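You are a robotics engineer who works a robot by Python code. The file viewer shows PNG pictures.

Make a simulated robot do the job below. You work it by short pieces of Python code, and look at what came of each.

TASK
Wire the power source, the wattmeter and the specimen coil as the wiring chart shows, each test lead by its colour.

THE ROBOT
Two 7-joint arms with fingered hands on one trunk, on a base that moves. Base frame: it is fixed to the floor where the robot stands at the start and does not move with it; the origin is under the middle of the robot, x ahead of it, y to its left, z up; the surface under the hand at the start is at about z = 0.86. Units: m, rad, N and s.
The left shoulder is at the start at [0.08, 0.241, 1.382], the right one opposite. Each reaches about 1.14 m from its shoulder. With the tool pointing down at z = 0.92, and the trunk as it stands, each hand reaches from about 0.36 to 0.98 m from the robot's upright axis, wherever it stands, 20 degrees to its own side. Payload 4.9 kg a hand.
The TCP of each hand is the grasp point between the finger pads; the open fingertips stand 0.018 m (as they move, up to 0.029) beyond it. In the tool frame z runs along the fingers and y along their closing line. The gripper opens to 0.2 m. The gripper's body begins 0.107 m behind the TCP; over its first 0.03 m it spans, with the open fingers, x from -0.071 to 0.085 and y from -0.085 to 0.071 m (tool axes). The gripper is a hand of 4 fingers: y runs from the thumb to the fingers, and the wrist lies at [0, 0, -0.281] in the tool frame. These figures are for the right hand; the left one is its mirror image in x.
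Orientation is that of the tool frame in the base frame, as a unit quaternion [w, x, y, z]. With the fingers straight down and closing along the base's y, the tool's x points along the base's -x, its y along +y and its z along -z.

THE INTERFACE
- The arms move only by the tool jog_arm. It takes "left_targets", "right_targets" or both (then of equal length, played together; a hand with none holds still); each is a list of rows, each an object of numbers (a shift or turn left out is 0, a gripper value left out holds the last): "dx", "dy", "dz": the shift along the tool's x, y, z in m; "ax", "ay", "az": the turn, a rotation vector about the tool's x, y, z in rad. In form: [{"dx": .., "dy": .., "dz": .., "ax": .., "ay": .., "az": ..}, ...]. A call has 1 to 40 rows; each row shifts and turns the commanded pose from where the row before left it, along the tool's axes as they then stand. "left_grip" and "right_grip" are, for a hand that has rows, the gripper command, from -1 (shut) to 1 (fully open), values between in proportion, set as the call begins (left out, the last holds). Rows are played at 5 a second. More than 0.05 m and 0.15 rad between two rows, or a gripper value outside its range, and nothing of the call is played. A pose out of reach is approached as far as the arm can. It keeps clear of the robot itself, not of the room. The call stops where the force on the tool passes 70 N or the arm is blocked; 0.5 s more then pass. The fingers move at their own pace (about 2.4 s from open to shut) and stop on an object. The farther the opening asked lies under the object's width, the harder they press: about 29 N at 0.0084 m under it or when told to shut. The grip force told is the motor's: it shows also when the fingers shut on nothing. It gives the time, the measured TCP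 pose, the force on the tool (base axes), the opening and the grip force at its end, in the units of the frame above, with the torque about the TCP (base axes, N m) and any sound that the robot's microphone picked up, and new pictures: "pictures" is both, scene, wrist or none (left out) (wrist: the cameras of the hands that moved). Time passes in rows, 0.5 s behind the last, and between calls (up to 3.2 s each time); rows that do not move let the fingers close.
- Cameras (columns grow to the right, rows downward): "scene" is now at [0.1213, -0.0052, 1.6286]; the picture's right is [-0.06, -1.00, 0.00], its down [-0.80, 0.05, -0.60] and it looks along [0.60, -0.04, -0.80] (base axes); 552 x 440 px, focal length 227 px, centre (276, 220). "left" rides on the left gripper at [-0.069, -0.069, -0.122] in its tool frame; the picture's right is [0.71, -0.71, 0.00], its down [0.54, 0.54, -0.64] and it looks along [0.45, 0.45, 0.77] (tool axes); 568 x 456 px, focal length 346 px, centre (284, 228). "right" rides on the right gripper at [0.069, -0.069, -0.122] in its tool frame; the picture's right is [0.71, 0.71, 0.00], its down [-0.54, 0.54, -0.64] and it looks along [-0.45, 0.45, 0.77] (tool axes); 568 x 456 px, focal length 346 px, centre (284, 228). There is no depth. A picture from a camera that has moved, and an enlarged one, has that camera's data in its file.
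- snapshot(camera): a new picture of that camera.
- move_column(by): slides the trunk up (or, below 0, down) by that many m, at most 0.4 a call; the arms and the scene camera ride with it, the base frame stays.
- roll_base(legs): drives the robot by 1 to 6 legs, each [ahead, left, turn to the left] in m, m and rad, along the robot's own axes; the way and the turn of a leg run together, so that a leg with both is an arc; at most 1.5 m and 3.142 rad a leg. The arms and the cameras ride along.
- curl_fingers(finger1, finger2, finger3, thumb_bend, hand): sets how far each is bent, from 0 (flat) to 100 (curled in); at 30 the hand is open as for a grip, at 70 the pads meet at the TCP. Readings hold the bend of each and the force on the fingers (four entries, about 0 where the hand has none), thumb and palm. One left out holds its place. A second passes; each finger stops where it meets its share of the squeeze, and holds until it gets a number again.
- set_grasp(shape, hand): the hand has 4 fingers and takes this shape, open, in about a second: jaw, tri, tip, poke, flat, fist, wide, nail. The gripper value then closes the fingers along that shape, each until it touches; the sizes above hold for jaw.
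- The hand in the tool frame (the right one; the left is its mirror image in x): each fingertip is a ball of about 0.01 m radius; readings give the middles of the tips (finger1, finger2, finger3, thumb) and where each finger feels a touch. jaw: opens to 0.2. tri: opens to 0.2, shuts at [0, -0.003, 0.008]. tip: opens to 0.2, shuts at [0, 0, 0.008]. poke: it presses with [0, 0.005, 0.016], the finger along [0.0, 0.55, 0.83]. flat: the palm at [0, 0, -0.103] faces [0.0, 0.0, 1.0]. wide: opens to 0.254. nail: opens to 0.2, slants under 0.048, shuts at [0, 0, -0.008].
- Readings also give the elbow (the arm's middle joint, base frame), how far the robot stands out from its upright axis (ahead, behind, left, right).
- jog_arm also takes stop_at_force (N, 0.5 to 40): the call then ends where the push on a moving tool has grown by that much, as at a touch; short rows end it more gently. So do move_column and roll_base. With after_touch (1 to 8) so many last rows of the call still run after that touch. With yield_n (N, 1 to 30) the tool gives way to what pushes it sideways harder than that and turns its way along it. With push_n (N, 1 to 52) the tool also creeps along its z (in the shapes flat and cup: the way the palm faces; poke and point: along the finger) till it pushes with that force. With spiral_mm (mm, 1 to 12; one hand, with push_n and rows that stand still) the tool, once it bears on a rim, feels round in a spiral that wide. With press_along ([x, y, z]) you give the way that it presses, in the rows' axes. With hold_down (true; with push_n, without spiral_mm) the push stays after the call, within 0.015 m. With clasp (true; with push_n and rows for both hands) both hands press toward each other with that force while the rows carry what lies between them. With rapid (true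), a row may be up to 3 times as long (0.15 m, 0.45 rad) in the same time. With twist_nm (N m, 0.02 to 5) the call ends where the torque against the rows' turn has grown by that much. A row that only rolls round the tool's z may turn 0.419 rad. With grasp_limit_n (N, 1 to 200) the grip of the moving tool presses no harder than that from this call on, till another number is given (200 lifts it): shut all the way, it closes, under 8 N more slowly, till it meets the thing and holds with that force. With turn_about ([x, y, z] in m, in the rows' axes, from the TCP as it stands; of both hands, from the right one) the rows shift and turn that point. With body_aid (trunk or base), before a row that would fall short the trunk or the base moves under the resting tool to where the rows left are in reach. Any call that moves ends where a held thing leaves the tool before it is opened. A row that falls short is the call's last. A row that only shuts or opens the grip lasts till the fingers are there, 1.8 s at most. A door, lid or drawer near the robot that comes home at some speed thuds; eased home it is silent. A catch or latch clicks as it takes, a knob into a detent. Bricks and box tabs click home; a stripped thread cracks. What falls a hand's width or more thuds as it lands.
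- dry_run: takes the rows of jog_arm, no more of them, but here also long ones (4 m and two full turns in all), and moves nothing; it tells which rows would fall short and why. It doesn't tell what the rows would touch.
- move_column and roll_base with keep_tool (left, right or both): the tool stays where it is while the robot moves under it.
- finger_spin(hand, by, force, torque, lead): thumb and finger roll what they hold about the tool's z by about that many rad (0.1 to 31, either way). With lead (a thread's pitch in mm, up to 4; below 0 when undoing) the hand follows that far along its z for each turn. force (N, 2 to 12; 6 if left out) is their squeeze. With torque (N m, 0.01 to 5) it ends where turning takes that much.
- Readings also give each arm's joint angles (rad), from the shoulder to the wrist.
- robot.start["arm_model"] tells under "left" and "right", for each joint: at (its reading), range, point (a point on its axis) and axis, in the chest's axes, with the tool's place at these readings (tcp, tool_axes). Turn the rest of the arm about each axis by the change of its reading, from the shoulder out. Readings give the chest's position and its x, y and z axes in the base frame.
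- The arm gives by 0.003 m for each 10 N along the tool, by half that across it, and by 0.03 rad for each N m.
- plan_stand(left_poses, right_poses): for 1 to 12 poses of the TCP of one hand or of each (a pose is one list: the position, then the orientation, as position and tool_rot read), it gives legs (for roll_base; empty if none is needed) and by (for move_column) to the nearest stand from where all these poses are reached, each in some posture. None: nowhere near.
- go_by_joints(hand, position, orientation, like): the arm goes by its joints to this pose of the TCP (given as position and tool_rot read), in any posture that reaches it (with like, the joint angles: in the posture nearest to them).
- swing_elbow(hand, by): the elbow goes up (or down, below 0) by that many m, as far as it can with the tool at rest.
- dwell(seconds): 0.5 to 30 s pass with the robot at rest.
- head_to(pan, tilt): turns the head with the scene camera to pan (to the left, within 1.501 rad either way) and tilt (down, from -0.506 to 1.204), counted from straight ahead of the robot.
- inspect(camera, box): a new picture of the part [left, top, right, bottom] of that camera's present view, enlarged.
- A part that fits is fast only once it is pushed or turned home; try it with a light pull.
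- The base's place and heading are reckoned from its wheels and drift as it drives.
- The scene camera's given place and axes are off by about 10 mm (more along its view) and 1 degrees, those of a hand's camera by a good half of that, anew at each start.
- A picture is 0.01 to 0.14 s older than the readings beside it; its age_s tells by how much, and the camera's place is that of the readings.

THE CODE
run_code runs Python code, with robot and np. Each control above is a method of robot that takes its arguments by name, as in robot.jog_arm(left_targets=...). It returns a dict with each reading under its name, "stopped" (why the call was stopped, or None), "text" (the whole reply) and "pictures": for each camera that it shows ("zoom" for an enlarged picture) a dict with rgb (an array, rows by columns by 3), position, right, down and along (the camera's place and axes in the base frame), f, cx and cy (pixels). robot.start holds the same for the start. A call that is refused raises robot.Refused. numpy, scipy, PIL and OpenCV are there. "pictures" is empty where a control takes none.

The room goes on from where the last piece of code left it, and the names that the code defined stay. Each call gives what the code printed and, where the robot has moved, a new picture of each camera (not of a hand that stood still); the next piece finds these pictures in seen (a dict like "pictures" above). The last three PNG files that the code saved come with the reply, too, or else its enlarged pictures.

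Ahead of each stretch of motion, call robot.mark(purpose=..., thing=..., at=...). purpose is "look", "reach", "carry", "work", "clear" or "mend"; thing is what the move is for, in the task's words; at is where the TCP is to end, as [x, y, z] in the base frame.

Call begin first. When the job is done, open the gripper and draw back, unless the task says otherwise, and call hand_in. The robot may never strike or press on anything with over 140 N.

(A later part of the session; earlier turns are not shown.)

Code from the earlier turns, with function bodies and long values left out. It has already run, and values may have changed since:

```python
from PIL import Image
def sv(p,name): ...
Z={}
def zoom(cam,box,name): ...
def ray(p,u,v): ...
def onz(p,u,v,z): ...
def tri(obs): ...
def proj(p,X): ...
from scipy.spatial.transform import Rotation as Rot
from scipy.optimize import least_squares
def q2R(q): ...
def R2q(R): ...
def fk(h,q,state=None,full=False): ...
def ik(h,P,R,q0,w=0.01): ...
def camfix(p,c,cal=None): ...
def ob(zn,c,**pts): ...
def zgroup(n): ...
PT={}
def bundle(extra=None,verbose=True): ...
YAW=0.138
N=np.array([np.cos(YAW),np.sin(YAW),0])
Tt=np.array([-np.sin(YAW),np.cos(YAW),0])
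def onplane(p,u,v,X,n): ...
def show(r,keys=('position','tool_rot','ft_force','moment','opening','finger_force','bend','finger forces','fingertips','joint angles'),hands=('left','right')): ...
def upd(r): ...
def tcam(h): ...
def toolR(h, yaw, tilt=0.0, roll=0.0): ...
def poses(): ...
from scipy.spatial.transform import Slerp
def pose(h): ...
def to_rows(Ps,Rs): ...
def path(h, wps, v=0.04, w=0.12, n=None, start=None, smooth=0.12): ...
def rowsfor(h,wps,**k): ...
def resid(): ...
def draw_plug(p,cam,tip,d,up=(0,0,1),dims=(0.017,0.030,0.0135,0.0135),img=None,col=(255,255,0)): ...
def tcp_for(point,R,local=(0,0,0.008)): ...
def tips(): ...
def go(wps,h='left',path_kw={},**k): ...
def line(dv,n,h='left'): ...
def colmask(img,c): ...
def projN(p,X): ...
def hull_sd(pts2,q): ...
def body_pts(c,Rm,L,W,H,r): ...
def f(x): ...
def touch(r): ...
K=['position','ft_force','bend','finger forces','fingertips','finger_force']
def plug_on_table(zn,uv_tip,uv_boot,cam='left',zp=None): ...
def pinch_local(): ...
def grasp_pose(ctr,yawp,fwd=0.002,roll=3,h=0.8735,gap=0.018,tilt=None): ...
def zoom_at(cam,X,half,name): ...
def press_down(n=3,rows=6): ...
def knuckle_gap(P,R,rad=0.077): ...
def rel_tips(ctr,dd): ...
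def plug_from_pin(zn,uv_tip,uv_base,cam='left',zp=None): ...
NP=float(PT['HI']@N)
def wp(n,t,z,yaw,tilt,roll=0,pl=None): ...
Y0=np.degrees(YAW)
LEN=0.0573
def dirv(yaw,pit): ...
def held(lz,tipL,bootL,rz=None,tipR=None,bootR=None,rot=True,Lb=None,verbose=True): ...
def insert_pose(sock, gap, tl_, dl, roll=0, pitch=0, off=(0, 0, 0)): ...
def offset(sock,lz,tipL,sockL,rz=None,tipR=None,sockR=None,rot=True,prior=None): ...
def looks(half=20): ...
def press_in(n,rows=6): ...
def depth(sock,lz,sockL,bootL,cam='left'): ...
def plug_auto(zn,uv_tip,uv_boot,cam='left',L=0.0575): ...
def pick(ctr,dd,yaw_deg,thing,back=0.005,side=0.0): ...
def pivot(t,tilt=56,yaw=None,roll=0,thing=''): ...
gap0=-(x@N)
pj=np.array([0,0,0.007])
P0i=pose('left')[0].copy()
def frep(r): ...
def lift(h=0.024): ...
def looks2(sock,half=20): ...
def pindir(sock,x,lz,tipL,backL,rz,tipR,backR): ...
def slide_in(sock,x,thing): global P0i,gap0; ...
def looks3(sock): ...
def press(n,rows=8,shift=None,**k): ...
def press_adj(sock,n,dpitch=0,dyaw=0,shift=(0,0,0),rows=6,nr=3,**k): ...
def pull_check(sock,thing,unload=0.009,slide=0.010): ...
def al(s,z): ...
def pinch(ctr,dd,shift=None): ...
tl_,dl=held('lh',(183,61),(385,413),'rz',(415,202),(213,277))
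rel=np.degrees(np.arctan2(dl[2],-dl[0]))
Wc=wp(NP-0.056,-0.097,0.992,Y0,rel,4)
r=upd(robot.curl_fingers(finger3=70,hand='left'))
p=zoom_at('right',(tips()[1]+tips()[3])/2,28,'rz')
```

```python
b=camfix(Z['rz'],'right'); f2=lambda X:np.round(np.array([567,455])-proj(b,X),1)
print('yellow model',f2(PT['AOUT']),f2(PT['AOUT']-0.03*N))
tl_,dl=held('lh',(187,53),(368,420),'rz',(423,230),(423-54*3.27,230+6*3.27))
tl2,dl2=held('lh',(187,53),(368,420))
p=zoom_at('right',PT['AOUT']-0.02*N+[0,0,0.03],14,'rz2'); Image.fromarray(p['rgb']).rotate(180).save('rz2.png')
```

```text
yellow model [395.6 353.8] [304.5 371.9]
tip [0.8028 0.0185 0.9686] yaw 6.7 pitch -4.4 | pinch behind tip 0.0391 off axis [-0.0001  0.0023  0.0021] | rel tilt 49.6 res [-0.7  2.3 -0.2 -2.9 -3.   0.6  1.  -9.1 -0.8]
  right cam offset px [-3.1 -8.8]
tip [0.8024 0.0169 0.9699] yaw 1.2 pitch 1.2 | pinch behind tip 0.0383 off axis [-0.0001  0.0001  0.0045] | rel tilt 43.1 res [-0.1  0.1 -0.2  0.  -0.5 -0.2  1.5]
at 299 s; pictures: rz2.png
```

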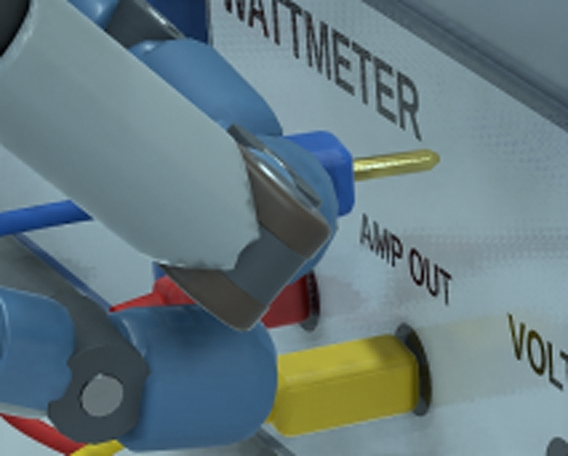

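```python
RC=np.radians(1.3)
def held2(lz,tipL,bootL,rz,tipR,backR,sig=0.8):
    a=camfix(Z[lz],'left'); b=camfix(Z[rz],'right'); T=tips(); m=(T[1]+T[3])/2; u=(T[1]-T[3]); u/=np.linalg.norm(u)
    v=np.array(tipR,float)-backR; ang=np.arctan2(v[1],v[0])-RC
    def f(x):
        tip=x[:3]; d=dirv(x[3],x[4]); bo=tip-LEN*d; c=tip-0.035*d
        r=list((proj(a,tip)-tipL)/1.5)+list((proj(a,bo)-bootL)/2.5)+[((c-m)@u)/0.001]
        w=c-m; w=w-(w@d)*d; r.append(np.linalg.norm(w)/0.003)
        q=-(proj(b,tip)-proj(b,bo)); r.append((np.arctan2(q[1],q[0])-ang)/np.radians(sig)); return r
    s=least_squares(f,np.r_[m+0.035*N,YAW,0.0],x_scale=[.001]*3+[.02]*2); x=s.x; d=dirv(x[3],x[4]); P,R=pose('left'); w=m-x[:3]; dl=R.T@d
    print('tip',x[:3],'yaw',round(np.degrees(x[3]),1),'pitch',round(np.degrees(x[4]),1),'| pinch behind tip',round(-w@d,4),'off',np.round(w-(w@d)*d,4),'| rel',round(np.degrees(np.arctan2(dl[2],-dl[0])),1),'res',np.round(s.fun,1))
    return R.T@(x[:3]-P),dl
tl_,dl=held2('lh',(187,53),(368,420),'rz2',(438,157),(354,167.5))
Wi=insert_pose('VHI',0.007,tl_,dl,10,pitch=0.0,off=(0,0,0.001))
print(np.degrees(Rot.from_matrix(Wi[1]@pose('left')[1].T).as_rotvec()),knuckle_gap(*Wi))
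robot.mark(purpose='carry',thing='blue test lead (first plug) to wattmeter VOLT HI',at=list(map(float,Wi[0])))
def descend(Wi):
    r=go([(Wi[0]-0.006*N+[0,0,0.014],Wi[1])],path_kw=dict(v=0.008)); print(r['left_bend'])
    if r['left_bend'][2]<64:
        r=upd(robot.curl_fingers(finger3=70,hand='left')); print(r['left_bend'])
    r=go([Wi],path_kw=dict(v=0.005),stop_at_force=4)
    show(r,hands=['left'],keys=K); touch(r); print(tips()); return r
r=descend(Wi); looks2('VHI',24)
```

```text
tip [0.8024 0.017  0.9699] yaw 1.9 pitch 0.3 | pinch behind tip 0.0384 off [-0.      0.0005  0.004 ] | rel 44.1 res [-0.   0.1 -0.2  0.  -0.7  1.3 -0.1]
[-0.1287  0.3275  6.018 ] 0.053716026558065746
rows 9 stopped None err [-0.0009 -0.0014 -0.0002] [0.002 0.007 0.001] F [-0.1, -0.3, -0.1]
[8.0, 73.0, 61.0, 63.0]
[8.0, 73.0, 70.0, 63.0]
rows 6 stopped None err [-0.0001  0.0006 -0.0004] [-0.004 -0.001  0.002] F [0.1, -0.5, 0.0]
t 303.7 stopped None
  left position [0.7825, 0.0156, 0.902]
  left ft_force [0.1, -0.5, 0.0]
  left bend [8.0, 73.0, 70.0, 63.0]
  left finger forces [0.0, 18.3, 0.1, 0.0, 18.3, 0.1]
  left fingertips [[-0.1391, 0.0, -0.0093], [0.0001, 0.0141, -0.0069], [0.01, 0.0001, 0.0083], [-0.0004, -0.0086, -0.0104]]
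  left finger_force 18.1
['left_touch: [-, [0.0004, 0.0089, -0.0077], -, [-0.0002, -0.004, -0.0089]]']
[array([0.8756, 0.0206, 1.0057]), array([0.7745, 0.0271, 0.9091]), array([0.7808, 0.0175, 0.8893]), array([0.778 , 0.0044, 0.9081])]
at 304 s; pictures: scene, left, rz.png, lt.png
```

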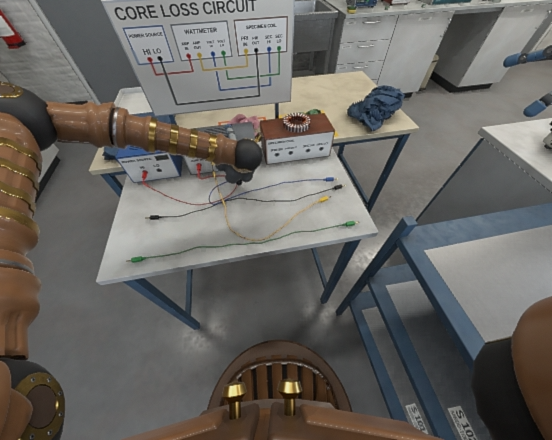

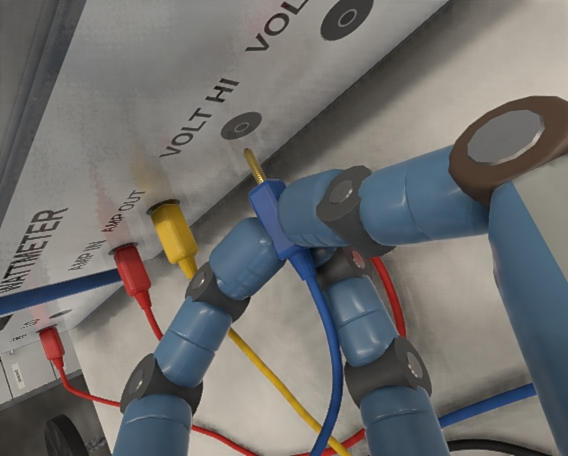

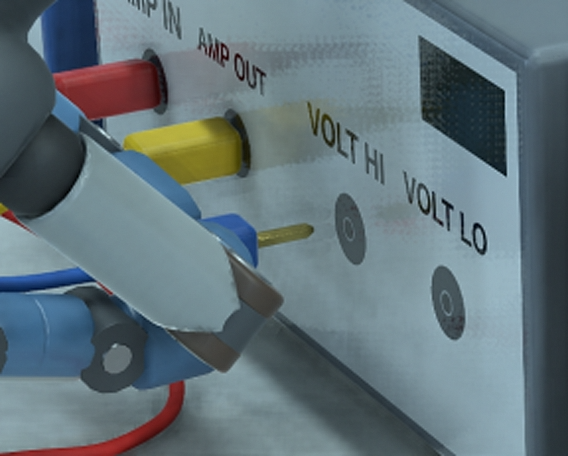

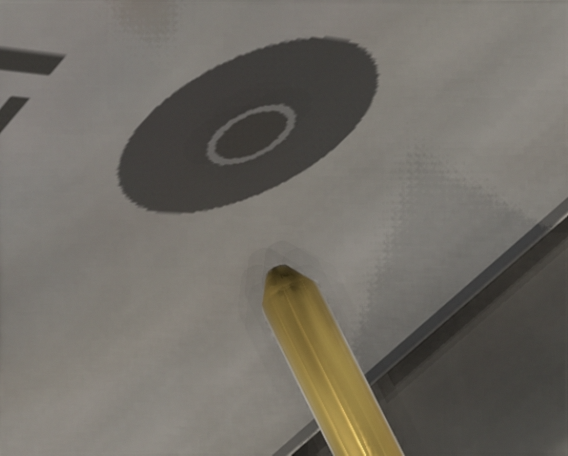

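```python
x=offset('VHI','lt',(278,268),(251,134),'rz',(313,230),(349,229))
def pindir2(sock,x,lz,tipL,backL,rz,tipR,backR):
    v=np.array(tipR,float)-backR; a=np.arctan2(v[1],v[0])-RC
    return pindir(sock,x,lz,tipL,backL,rz,tipR,np.array(tipR)-50*np.array([np.cos(a),np.sin(a)]))
q=pindir2('VHI',x,'lt',(278,268),(367,455),'rz',(313,230),(258,239.5))
```

```text
socket seen at [ 0.0006 -0.0041  0.0052] px err [-18.6 -43.5]
tip - socket: n -0.0087  t 0.0023  z 0.0007 res [ 0.  0. -0.  0.]
pin yaw err -0.2 pitch -0.6
at 304 s; pictures: none, as the robot has not moved
```

```python
r=slide_in('VHI',x,'blue test lead plug into wattmeter VOLT HI')
adv=(pose('left')[0]-P0i)@N
if adv-gap0>0.003:
    F=np.array(r['left_ft_force']); lat=F-(F@N)*N
    r=press(18,6,shift=np.clip(lat*0.0005,-0.0015,0.0015)); touch(r)
looks3('VHI')
```

```text
gap0 0.0087
F n -2.4 t 0.6 z -0.7 adv 0.0218 fingers [0.0, 19.7, 0.3, 0.1, 18.9, 0.0] stopped stopped in row 9 (left hand): the force on the tool changed by as much as was asked; the commanded pose now lies on the row's line, as far along as the tool got
['left_touch: [-, [0.0007, 0.009, -0.008], -, [-0.0003, -0.0045, -0.0104]]']
F n -11.6 t 0.5 z -0.2 adv 0.0280 fingers [0.0, 21.5, 0.4, 0.0, 20.5, 0.1] stopped None
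  mean n -13.0 t 1.1 z 0.2 moment [0.0, -0.1, -0.06]
['left_touch: [-, [0.0022, 0.0091, -0.0081], [0.0071, 0.0006, -0.0021], [0.0007, -0.0034, -0.0087]]']
at 308 s; pictures: scene, left, rz.png, lh.png
```

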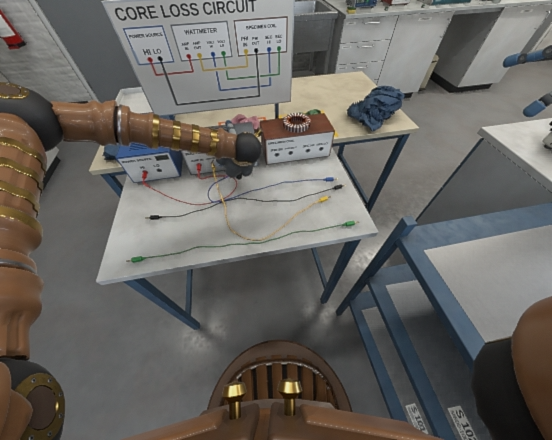

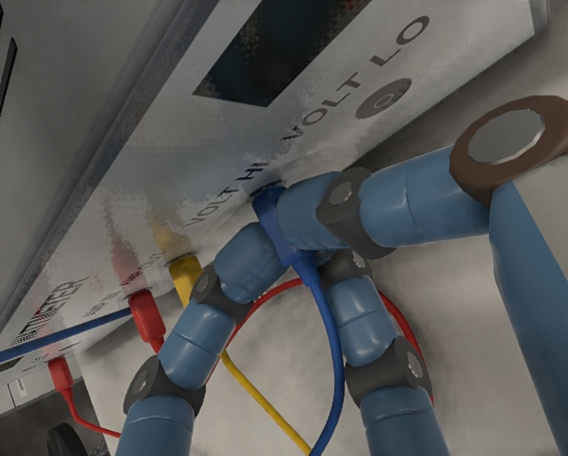

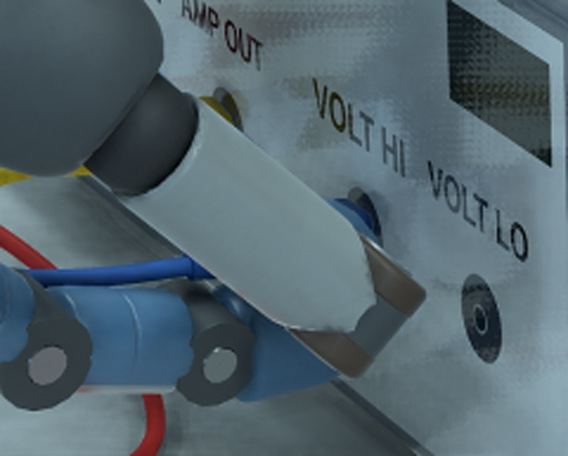

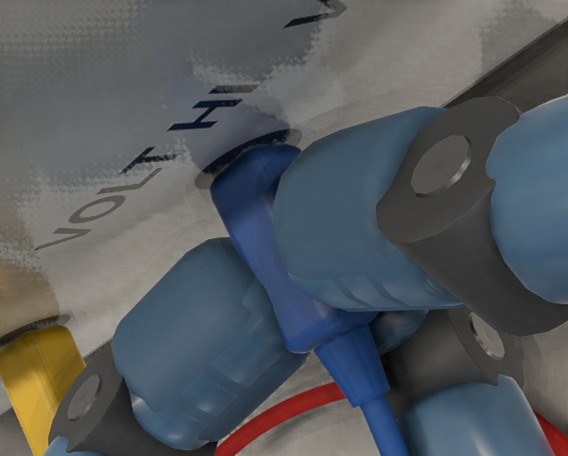

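```python
depth('VHI','lh',(248,158),(371,401))
zoom('left',[245,168,305,216],'after')
```

```text
boot end 0.0419 before the panel, side -0.0006 -> pin in by 0.0154 sock px err [ -0.1 -18.5]
at 308 s; pictures: after.png
```

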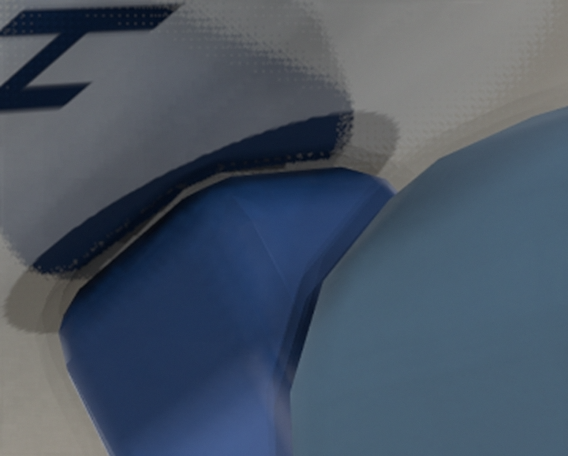

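```python
r=press(18,4); zoom('left',[245,168,305,216],'after')
r=pull_check('VHI','blue test lead in VOLT HI',unload=0.0085,slide=0.009); looks3('VHI')
```

```text
F n -16.5 t 1.4 z -0.2 adv 0.0297 fingers [0.0, 23.1, 0.5, 0.0, 21.0, 0.1] stopped None
  mean n -15.3 t 1.0 z 0.0 moment [0.02, -0.1, -0.03]
F n -2.3 t 0.1 z 0.4 adv 0.0284 fingers [0.0, 18.9, 0.3, 0.0, 19.8, 0.0] stopped None
F n 2.2 t 0.5 z -0.2 adv 0.0268 fingers [0.0, 11.5, 1.1, 0.1, 11.0, 0.0] stopped stopped in row 6 (left hand): the force on the tool changed by as much as was asked; the commanded pose now lies on the row's line, as far along as the tool got
[array([ 0.0804, -0.0087,  1.0059]), array([-0.0195,  0.011 ,  0.9093]), array([-0.0141,  0.0019,  0.8894]), array([-0.0186, -0.0132,  0.9082])]
at 312 s; pictures: scene, after.png, rz.png, lh.png
```

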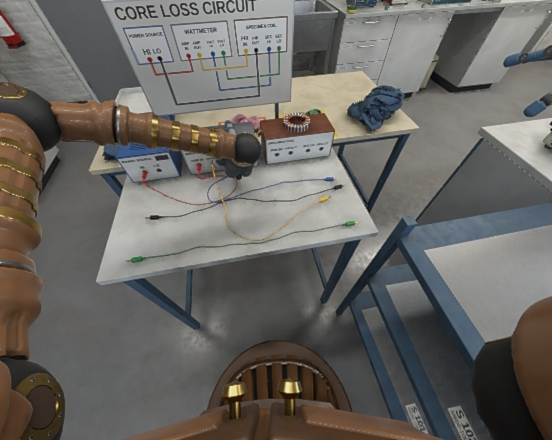

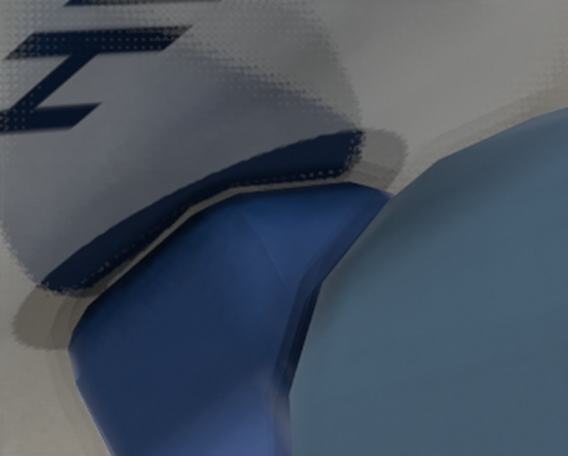

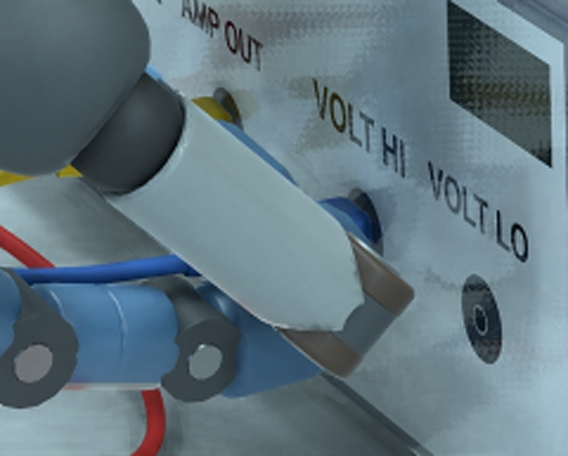

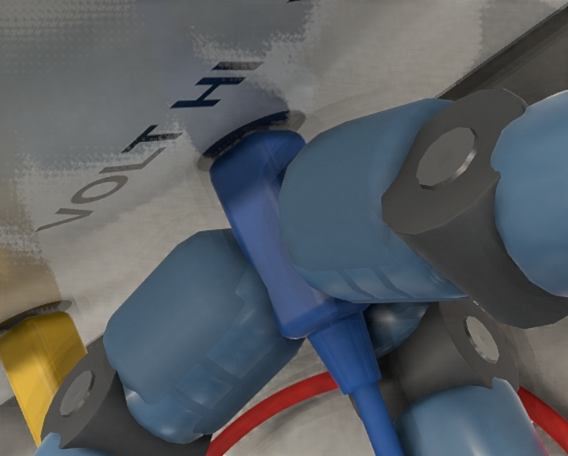

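```python
p=zoom('scene',[295,165,375,235],'scR')
p=zoom('scene',[120,195,190,270],'scL')
p=zoom_at('right',0.64*N-0.40*Tt+[0,0,0.8667],90,'rz'); Image.fromarray(p['rgb']).rotate(180).save('rz.png')
```

```text
at 312 s; pictures: scR.png, scL.png, rz.png
```

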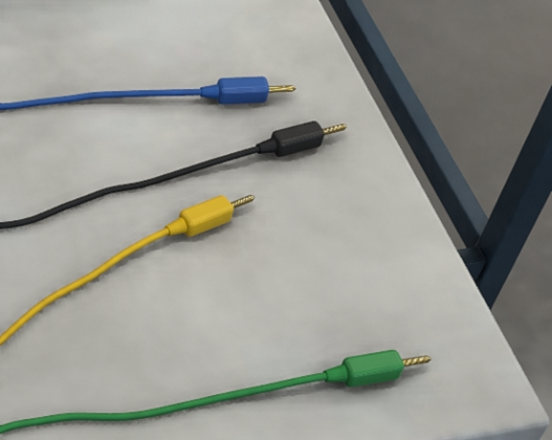

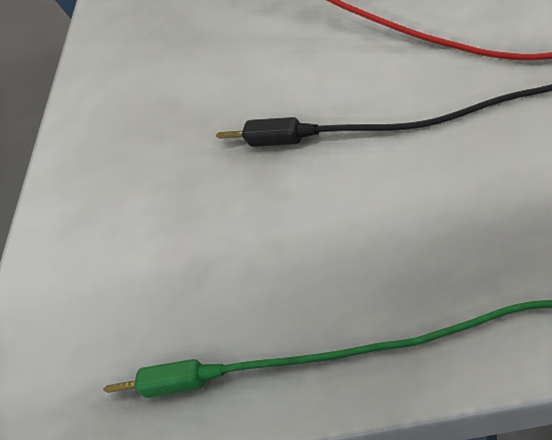

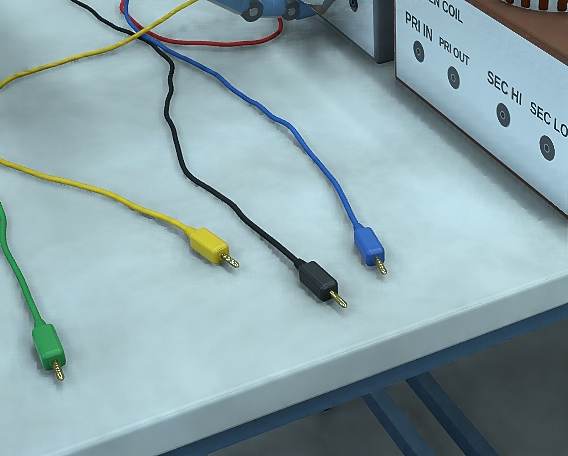

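```python
PLG={}
for nm,z,a_,b_ in [('blueR','scR',(296,88),(202,92)),('blackR','scR',(347,126),(257,149)),('yellowR','scR',(255,197),(167,231)),('greenR','scR',(431,358),(326,376)),('blackL','scL',(216,135),(318,129)),('greenL','scL',(103,388),(225,370))]:
    print(nm,end=' '); PLG[nm]=plug_on_table(z,a_,b_,'scene')
print(PT['PIN']@Tt,PT['POUT']@Tt,PT['SHI']@Tt,PT['SLO']@Tt,PT['VLO']@Tt,PT['LO']@Tt)
c,d,y=PLG['yellowR']
for yaw in (np.degrees(y),):
    W=wp(c@N,c@Tt,0.895,yaw,0); print(W[0])
```

```text
blueR plug [ 0.7342 -0.3453  0.8667] yaw -90.4 len 0.0564 n,t 0.6797 -0.443
blackR plug [ 0.6922 -0.3684  0.8667] yaw -75.1 len 0.0578 n,t 0.6349 -0.4602
yellowR plug [ 0.6367 -0.3056  0.8667] yaw -67.7 len 0.0574 n,t 0.5886 -0.3903
greenR plug [ 0.5285 -0.3719  0.8667] yaw -82.1 len 0.0567 n,t 0.4723 -0.4411
blackL plug [0.5941 0.2692 0.8667] yaw 90.6 len 0.0573 n,t 0.6255 0.185
greenL plug [0.4404 0.2794 0.8667] yaw 96.3 len 0.0587 n,t 0.4746 0.2161
-0.26718317144314235 -0.321947325486481 -0.3918956662492515 -0.4466961845867775 -0.14717495488423374 0.1765844760928213
[ 0.6367 -0.3056  0.8875]
at 312 s; pictures: none, as the robot has not moved
```

```python
def release(sock,thing,side,Wc,f2=62,th=58):
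    P,R=pose('left')
    robot.mark(purpose='clear',thing=thing,at=list(map(float,Wc[0])))
    r=upd(robot.curl_fingers(finger2=f2,thumb_bend=th,hand='left')); frep(r); print(r['left_bend'])
    Rm=Slerp([0,1],Rot.from_matrix([R,Wc[1]]))(0.25).as_matrix()
    r=go([(P-0.04*N+[0,0,0.005],R),(P-0.072*N+side*0.012*Tt+[0,0,0.02],R),(P-0.09*N+side*0.03*Tt+[0,0,0.065],Rm),Wc],path_kw=dict(v=0.02))
    frep(r); print(r['left_bend']); return r
def hover(nm,thing,mid,z=0.895):
    c,d,y=PLG[nm]; q=c-0.005*d; Wh=wp(q@N,q@Tt,z,np.degrees(y),0)
    robot.mark(purpose='reach',thing=thing,at=list(map(float,Wh[0])))
    r=go(mid+[Wh],left_grip=-0.76,grasp_limit_n=200,path_kw=dict(v=0.025))
    show(r,hands=['left'],keys=['position','bend','opening','joint angles']); zoom_at('left',c,70,'lp'); return r
r=release('VHI','blue test lead in VOLT HI',-1,wp(0.68,-0.18,0.995,-12,30,2,pl=pj))
r=hover('yellowR','yellow test lead (second plug)',[wp(0.62,-0.33,0.97,-48,9)])
```

```text
F n -0.2 t -0.7 z -0.5 adv 0.0253 fingers [0.0, 0.1, 0.5, 0.0, 0.0, 0.0] stopped None
[8.0, 68.0, 69.0, 59.0]
rows 13 stopped None err [ 0.0007  0.0012 -0.0011] [ 0.001 -0.006  0.003] F [-0.2, 0.0, -0.2]
F n -0.2 t 0.0 z -0.2 adv -0.0997 fingers [0.0, 0.0, 0.1, 0.0, 0.0, 0.1] stopped None
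[8.0, 67.0, 70.0, 57.0]
rows 13 stopped None err [-0.0003  0.0001  0.0004] [0.002 0.003 0.   ] F [-0.2, 0.1, -0.1]
t 319.3 stopped None
  left position [0.6345, -0.3009, 0.8879]
  left bend [0.0, 71.0, 0.0, 60.0]
  left opening 0.0239
  left joint angles [0.016, 1.623, -1.763, 1.449, -1.494, 1.388, -1.33]
at 319 s; pictures: scene, left, lp.png
```

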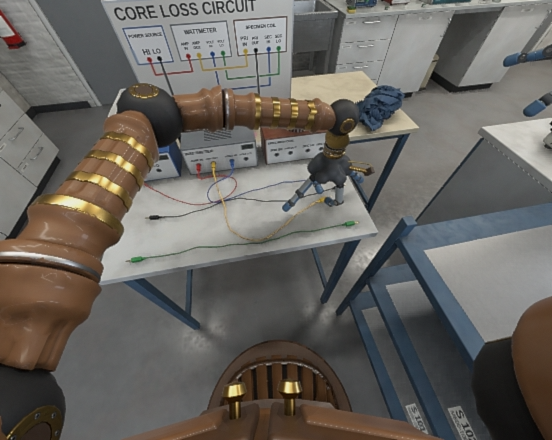

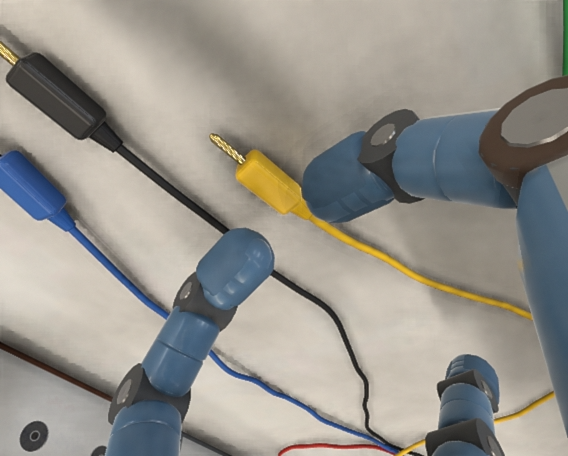

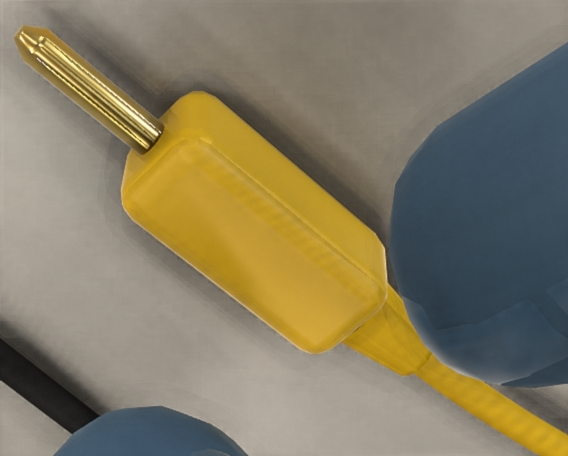

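```python
c1,d1,y1=plug_on_table('lp',(20,31),(424,364)); c2,d2,y2=plug_auto('lp',(20,31),(424,364)); c3,_,_=plug_from_pin('lp',(20,31),(152,139))
print(PLG['yellowR'][0], rel_tips(c2,d2))
```

```text
plug [ 0.6389 -0.3059  0.8667] yaw -68.0 len 0.059 n,t 0.5908 -0.3909
plug [ 0.638  -0.3077  0.8699] yaw -68.0 len 0.0575 n,t 0.5896 -0.3925
plug [ 0.6392 -0.3068  0.8667] yaw -67.7 pin 0.0169
[ 0.6367 -0.3056  0.8667] [array([-0.0073,  0.0215,  0.8956]), array([-0.0068, -0.0231,  0.8961])]
at 319 s; pictures: none, as the robot has not moved
```

```python
cc=c2.copy(); cc[:2]=(c2[:2]*2+c1[:2]+PLG['yellowR'][0][:2])/4; dd=d2
r=pick(cc,dd,-68,'yellow test lead (second plug)')
zoom('left',[190,130,370,290],'lh')
```

```text
rows 5 stopped None err [-0.0017  0.0001 -0.0009] [ 0.     0.    -0.004] F [-0.9, 0.8, 0.5]
[array([-0.0053,  0.0206,  0.8743]), array([-0.0052, -0.024 ,  0.8747])]
press [1.1, -0.7, 0.5] [0.6347, -0.3026, 0.8643] [0.1, 0.1, 0.1, 0.1, 0.1, 0.0]
t 324.6 stopped None
  left position [0.6346, -0.302, 0.8661]
  left ft_force [0.5, -0.8, 5.5]
  left bend [16.0, 73.0, 16.0, 63.0]
  left finger forces [3.3, 4.6, 2.7, 0.0, 4.7, 0.1]
  left fingertips [[-0.1298, -0.0002, -0.0002], [0.0, 0.0142, -0.0084], [0.1297, 0.0003, -0.0013], [-0.0002, -0.0145, -0.0076]]
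  left finger_force 5.0
  left opening 0.0099
['left_touch: [[-0.1294, 0.0004, 0.0072], [-0.0013, 0.0062, -0.008], [0.1307, 0.0009, 0.0061], [0.0009, -0.006, -0.0086]]']
[array([-0.0056,  0.0129,  0.8745]), array([-0.0055, -0.0158,  0.8737])]
at 325 s; pictures: scene, left, lh.png
```

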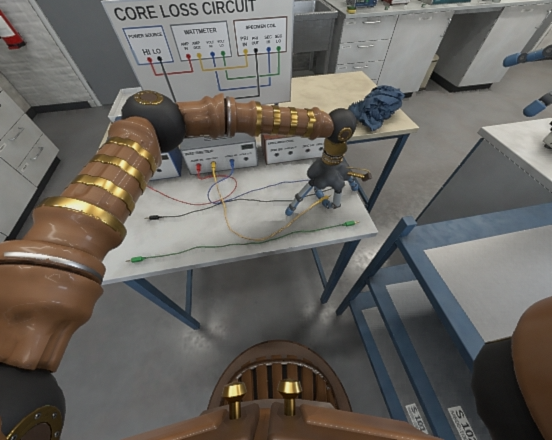

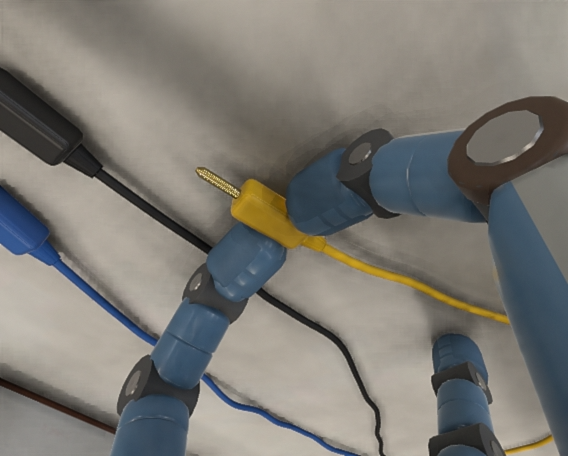

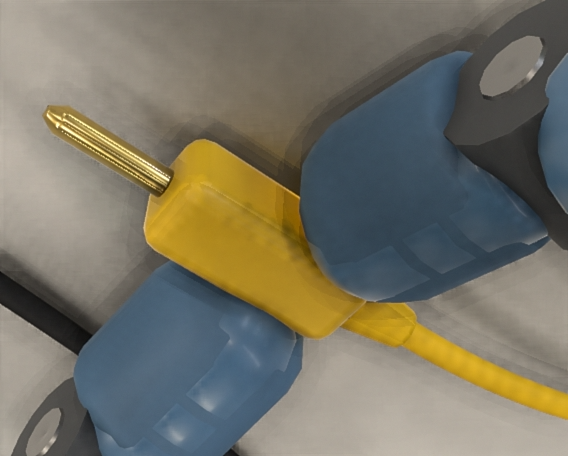

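```python
tp=-0.255
We=wp(NP+0.011,tp,1.012,Y0,56)
robot.mark(purpose='carry',thing='yellow test lead (second plug) to coil PRI IN',at=list(map(float,We[0])))
r=lift()
if r['left_opening']>0.004 and r['left_finger forces'][1]>1.5:
    r=go([wp(0.63,-0.35,0.97,-44,20),wp(0.735,-0.275,1.022,-4,46),We],path_kw=dict(v=0.025))
    show(r,hands=['left'],keys=['position','finger forces','opening','joint angles'])
    if r['left_finger forces'][1]>1.5 and r['left_opening']>0.004 and r['stopped'] is None:
        r=pivot(tp,56,thing='yellow test lead (second plug)')
zoom('left',[190,130,370,290],'lh')
p=zoom_at('right',(tips()[1]+tips()[3])/2,32,'rz'); Image.fromarray(p['rgb']).rotate(180).save('rz.png')
```

```text
lift [0.0, 4.7, 0.1, 0.1, 4.8, 0.0] 0.0099 0.028711844245885697
rows 18 stopped None err [ 0.001  -0.0008  0.0007] [-0.001  0.001 -0.005] F [0.6, 0.3, 0.2]
t 329.8 stopped None
  left position [0.8628, -0.1386, 1.0085]
  left finger forces [0.0, 4.9, 0.1, 0.0, 5.0, 0.1]
  left opening 0.0088
  left joint angles [0.29, 1.705, -1.833, 1.721, -2.48, 1.384, 0.216]
rows 11 stopped stopped in row 11 (left hand): the force on the tool changed by as much as was asked; the commanded pose now lies on the row's line, as far along as the tool got err [-0.0029 -0.002   0.0048] [0.    0.001 0.003] F [0.3, -0.3, 2.8]
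t 332.4 stopped stopped in row 11 (left hand): the force on the tool changed by as much as was asked; the commanded pose now lies on the row's line, as far along as the tool got
  left position [0.8797, -0.1369, 0.9846]
  left ft_force [0.3, -0.3, 2.8]
  left bend [22.0, 74.0, 23.0, 63.0]
  left finger forces [0.0, 4.1, 0.0, 0.0, 5.4, 0.1]
  left fingertips [[-0.1208, 0.0009, 0.004], [-0.0013, 0.0129, -0.0076], [0.1206, -0.0004, 0.003], [-0.0005, -0.0133, -0.0096]]
  left finger_force 4.7
  left opening 0.0084
['left_touch: [-, [-0.0003, 0.0057, -0.0066], -, [0.0017, -0.0065, -0.0049]]']
[array([ 0.9498, -0.1261,  1.0825]), array([ 0.8724, -0.1249,  0.9899]), array([ 0.8154, -0.1464,  0.883 ]), array([ 0.874 , -0.1511,  0.9904])]
at 332 s; pictures: scene, left, lh.png, rz.png
```

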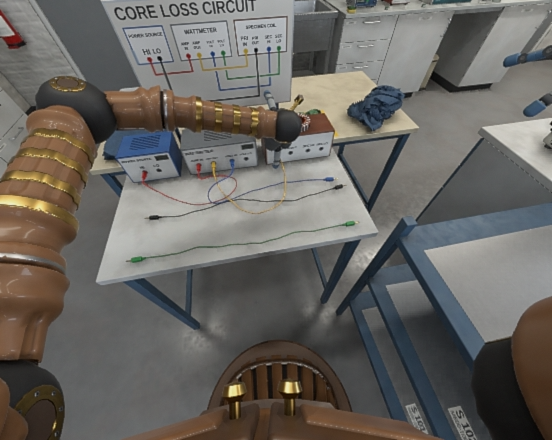

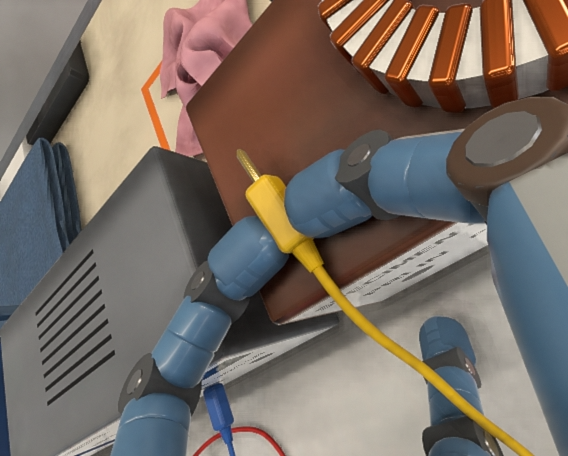

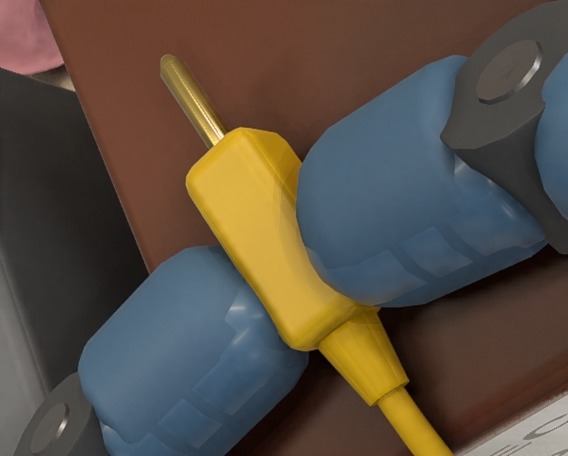

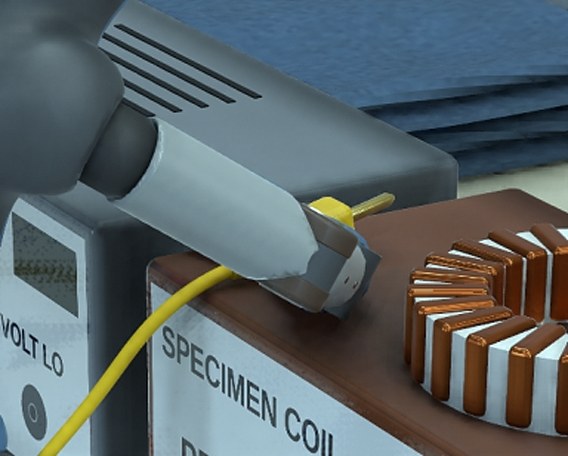

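```python
def prep(sock,tp,rel,roll,thing,tmid=None):
    ts=PT[sock]@Tt; tm=ts if tmid is None else tmid
    Wc=wp(NP-0.056,tm,0.990,Y0,rel+1,roll*0.4)
    robot.mark(purpose='carry',thing=thing,at=list(map(float,wp(NP-0.044,ts,0.9035,Y0,rel,roll)[0])))
    r=go([wp(NP+0.015,tp,1.003,Y0,54),wp(NP-0.025,(tp*2+tm)/3,1.002,Y0,50,roll*0.2),Wc],path_kw=dict(v=0.014),grasp_limit_n=20)
    print(r['left_finger forces'],r['left_opening'],np.linalg.norm(tips()[1]-tips()[3]))
    if r['left_finger forces'][1]>8 and r['left_opening']>0.002:
        r=upd(robot.curl_fingers(finger1=0,finger3=69,hand='left')); print(r['left_bend'],r['left_finger forces'])
        r=go([wp(NP-0.059,ts,0.968,Y0,rel,roll)],path_kw=dict(n=8),grasp_limit_n=200); print(r['left_bend'],r['left_finger forces'])
        r=upd(robot.curl_fingers(finger3=70,hand='left')); show(r,hands=['left'],keys=K); touch(r); print(tips())
    return r
def looks1(half=24):
    zoom('left',[190,130,370,290],'lh')
    p=zoom_at('right',(tips()[1]+tips()[3])/2+0.01*N,half,'rz'); Image.fromarray(p['rgb']).rotate(180).save('rz.png')
tl_,dl=held2('lh',(165,55),(391,396),'rz',(394,196),(222,273))
rel=np.degrees(np.arctan2(dl[2],-dl[0]))
r=prep('PIN',tp,rel,0,'yellow test lead (second plug) to coil PRI IN'); looks1(26)
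```

```text
tip [ 0.9093 -0.1319  0.9968] yaw 9.9 pitch 12.5 | pinch behind tip 0.0372 off [-0.0003  0.0001  0.0014] | rel 43.4 res [-0.1 -0.1  0.2  0.1  0.2  0.5  0.2]
rows 9 stopped None err [-0.0003  0.0008 -0.0001] [ 0.003 -0.002 -0.001] F [-0.8, -0.5, -0.9]
[0.1, 16.0, 0.0, 0.0, 16.0, 0.1] 0.0078 0.0250369726604476
[12.0, 74.0, 41.0, 63.0] [0.1, 16.0, 0.0, 0.1, 16.0, 0.0]
rows 8 stopped None err [-0.0027  0.0004 -0.0006] [ 0.002  0.002 -0.002] F [0.2, -0.3, 0.0]
[10.0, 74.0, 52.0, 63.0] [0.0, 16.0, 0.0, 0.0, 16.0, 0.1]
t 338.8 stopped None
  left position [0.7904, -0.1591, 0.9621]
  left ft_force [0.0, 0.3, -0.3]
  left bend [10.0, 74.0, 62.0, 62.0]
  left finger forces [0.1, 17.4, 0.0, 0.0, 17.5, 0.0]
  left fingertips [[-0.1393, -0.0006, -0.01], [-0.0008, 0.0137, -0.0073], [0.025, -0.0002, 0.0134], [0.0003, -0.0101, -0.011]]
  left finger_force 17.2
['left_touch: [-, [-0.0015, 0.0069, -0.0077], -, [0.001, -0.0061, -0.0094]]']
[array([ 0.8841, -0.1469,  1.0649]), array([ 0.7842, -0.1461,  0.968 ]), array([ 0.7815, -0.1605,  0.9352]), array([ 0.7841, -0.1702,  0.9699])]
at 339 s; pictures: scene, left, lh.png, rz.png
```

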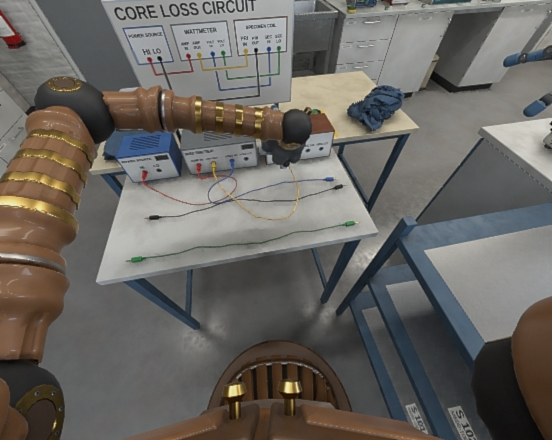

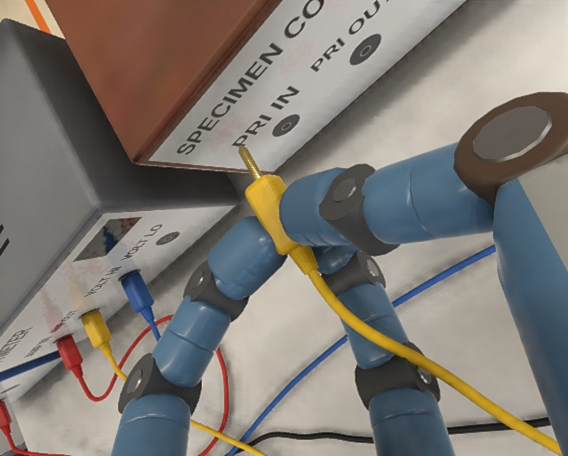

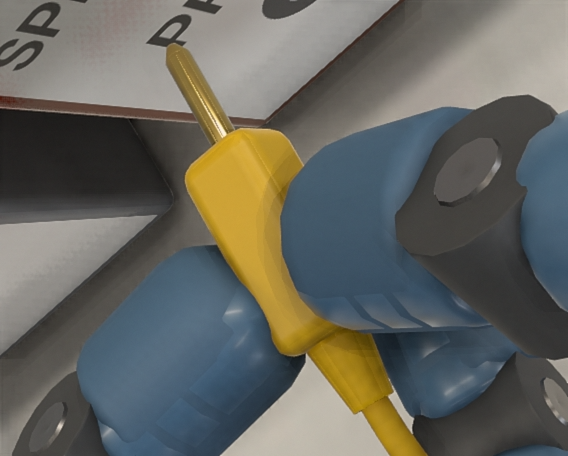

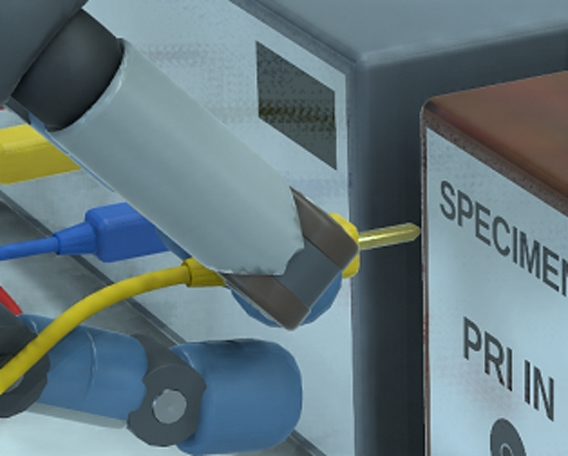

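```python
tl_,dl=held2('lh',(171,45),(374,404),'rz',(421,231),(187,273))
Wi=insert_pose('PIN',0.007,tl_,dl,0,pitch=0.0,off=(0,0,0.001))
print(np.degrees(Rot.from_matrix(Wi[1]@pose('left')[1].T).as_rotvec()),knuckle_gap(*Wi))
robot.mark(purpose='carry',thing='yellow test lead (second plug) to coil PRI IN',at=list(map(float,Wi[0])))
r=descend(Wi); looks2('PIN',26)
```

```text
tip [ 0.825  -0.1558  0.9666] yaw 4.8 pitch 0.6 | pinch behind tip 0.0409 off [-0.0001  0.001   0.0028] | rel 42.7 res [-0.1 -0.  -0.   0.1 -0.3  1.   0.1]
[-0.0968  0.5944  3.1486] 0.059837878000916125
rows 8 stopped None err [ 0.001  -0.0005  0.0006] [ 0.001 -0.001  0.005] F [0.1, 0.3, -0.2]
[10.0, 74.0, 64.0, 62.0]
rows 6 stopped None err [ 0.0003 -0.001  -0.0011] [ 0.002 -0.001 -0.003] F [0.9, 0.5, -0.2]
t 342.4 stopped None
  left position [0.804, -0.1596, 0.8996]
  left ft_force [0.9, 0.5, -0.2]
  left bend [10.0, 74.0, 64.0, 62.0]
  left finger forces [0.1, 17.1, 0.0, 0.0, 17.2, 0.0]
  left fingertips [[-0.1393, -0.0006, -0.01], [-0.0008, 0.0137, -0.0073], [0.0203, 0.0002, 0.0119], [0.0003, -0.0101, -0.011]]
  left finger_force 17.3
['left_touch: [-, [-0.0009, 0.007, -0.0074], -, [0.0006, -0.0058, -0.0099]]']
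[array([ 0.8979, -0.1425,  1.0015]), array([ 0.7971, -0.147 ,  0.9055]), array([ 0.7973, -0.1606,  0.8771]), array([ 0.7983, -0.171 ,  0.9075])]
at 342 s; pictures: scene, left, rz.png, lt.png
```

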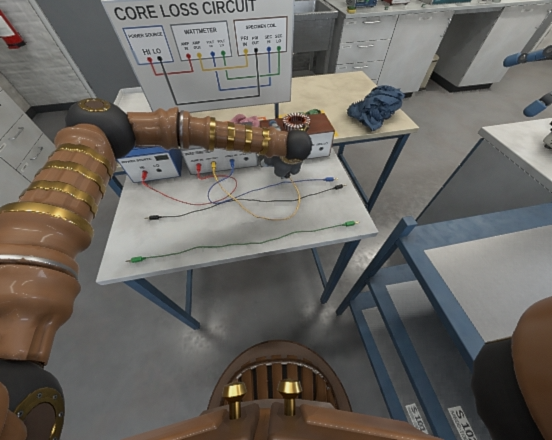

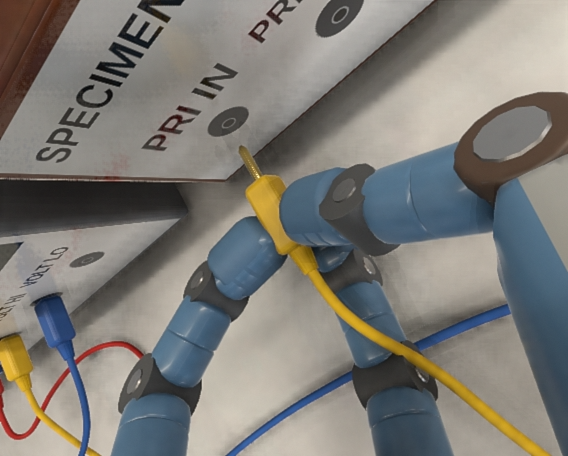

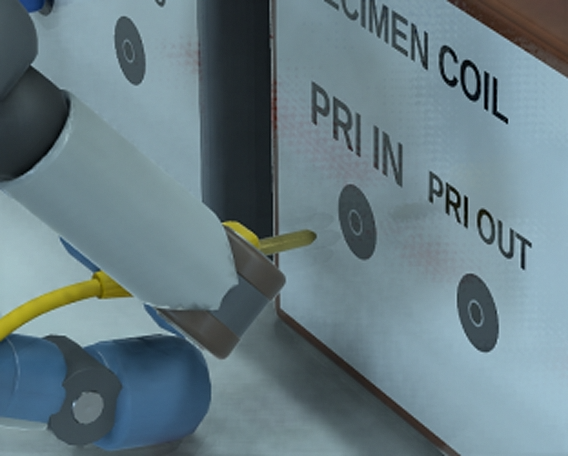

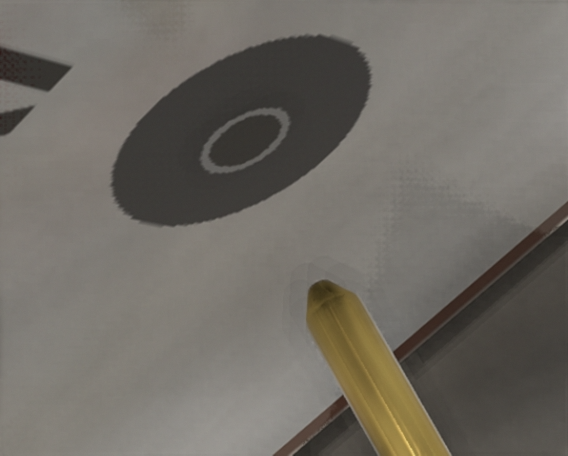

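```python
x=offset('PIN','lt',(321,284),(245,140),'rz',(316,236),(356,223))
q=pindir2('PIN',x,'lt',(321,284),(415,455),'rz',(316,236),(97,285))
def insert(sock,x,thing):
    r=slide_in(sock,x,thing)
    adv=(pose('left')[0]-P0i)@N
    if adv-gap0>0.003:
        F=np.array(r['left_ft_force']); lat=F-(F@N)*N
        r=press(19,8,shift=np.clip(lat*0.0005,-0.0015,0.0015)); touch(r); print('beyond first touch',round((pose('left')[0]-P0i)@N-gap0,4))
    p=zoom_at('right',PT[sock]-0.015*N,24,'rz'); Image.fromarray(p['rgb']).rotate(180).save('rz.png')
    zoom('left',[180,130,380,306],'lh'); return r
if abs(np.degrees(q[0]-YAW))<2.5 and abs(np.degrees(q[1]))<2.5 and np.linalg.norm(x-(x@N)*N)<0.005:
    r=insert('PIN',x,'yellow test lead plug into coil PRI IN')
```

```text
socket seen at [ 0.0005 -0.0038  0.0047] px err [ -6.8 -49.2]
tip - socket: n -0.0103  t 0.0011  z -0.0014 res [-0.1 -0.2  0.4 -0.1]
pin yaw err -0.9 pitch 0.5
gap0 0.0103
F n -7.5 t 0.4 z 0.0 adv 0.0236 fingers [0.0, 19.8, 0.1, 0.0, 19.2, 0.1] stopped None
['left_touch: [-, [0.0005, 0.0068, -0.0085], -, [-0.0004, -0.0049, -0.011]]']
F n -18.3 t 2.3 z 1.2 adv 0.0326 fingers [0.0, 22.8, 0.0, 0.0, 20.3, 0.0] stopped None
  mean n -15.0 t 1.0 z 0.2 moment [-0.01, -0.09, -0.02]
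['left_touch: [-, [0.0022, 0.0091, -0.0081], -, [0.0008, -0.0046, -0.0095]]']
beyond first touch 0.0223
at 347 s; pictures: scene, left, rz.png, lh.png
```

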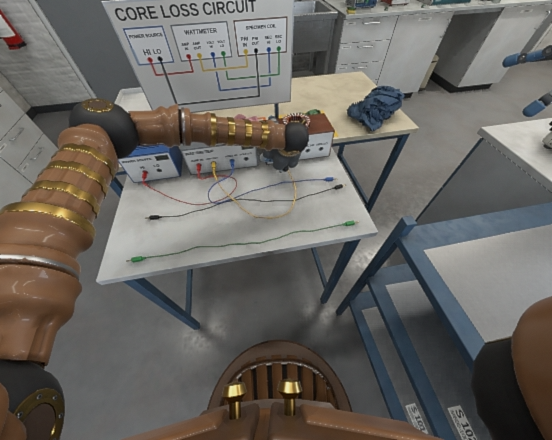

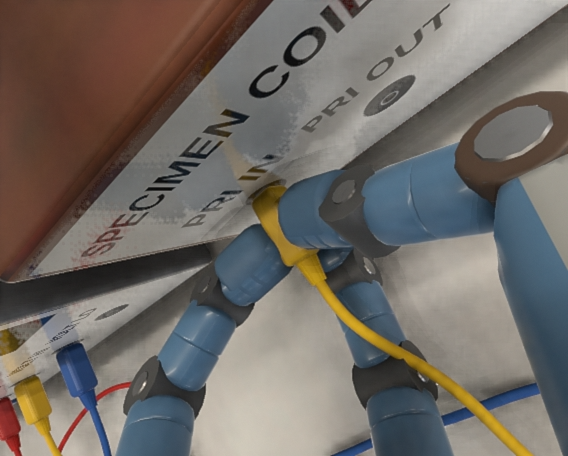

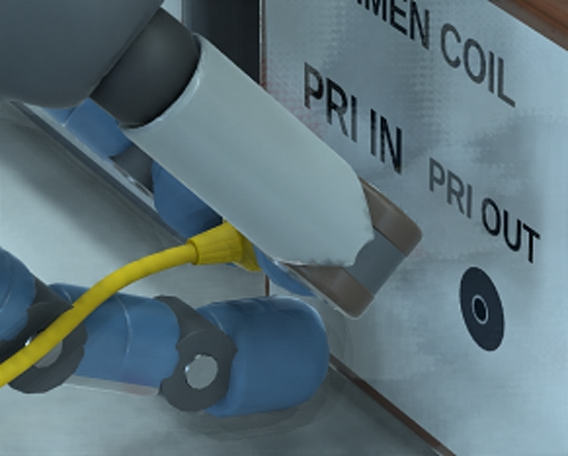

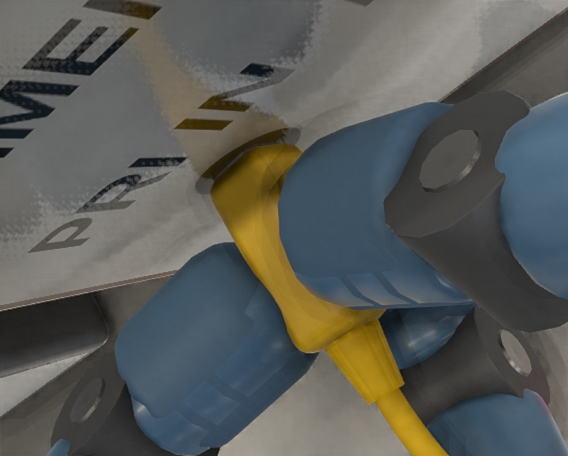

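```python
r=pull_check('PIN','yellow test lead in PRI IN',unload=0.009,slide=0.009)
zoom('left',[180,130,380,306],'lh')
p=zoom('scene',[120,195,190,270],'scL')
```

```text
F n -2.5 t -1.0 z 0.4 adv 0.0301 fingers [0.1, 17.2, 0.1, 0.0, 18.3, 0.0] stopped None
F n 2.5 t -0.6 z 0.4 adv 0.0270 fingers [0.0, 10.0, 0.1, 0.0, 10.9, 0.0] stopped stopped in row 6 (left hand): the force on the tool changed by as much as was asked; the commanded pose now lies on the row's line, as far along as the tool got
[array([0.0808, 0.0033, 1.0028]), array([-0.0203,  0.0126,  0.9078]), array([-0.0194, -0.0012,  0.8836]), array([-0.0208, -0.0123,  0.908 ])]
at 350 s; pictures: scene, left, lh.png, scL.png
```

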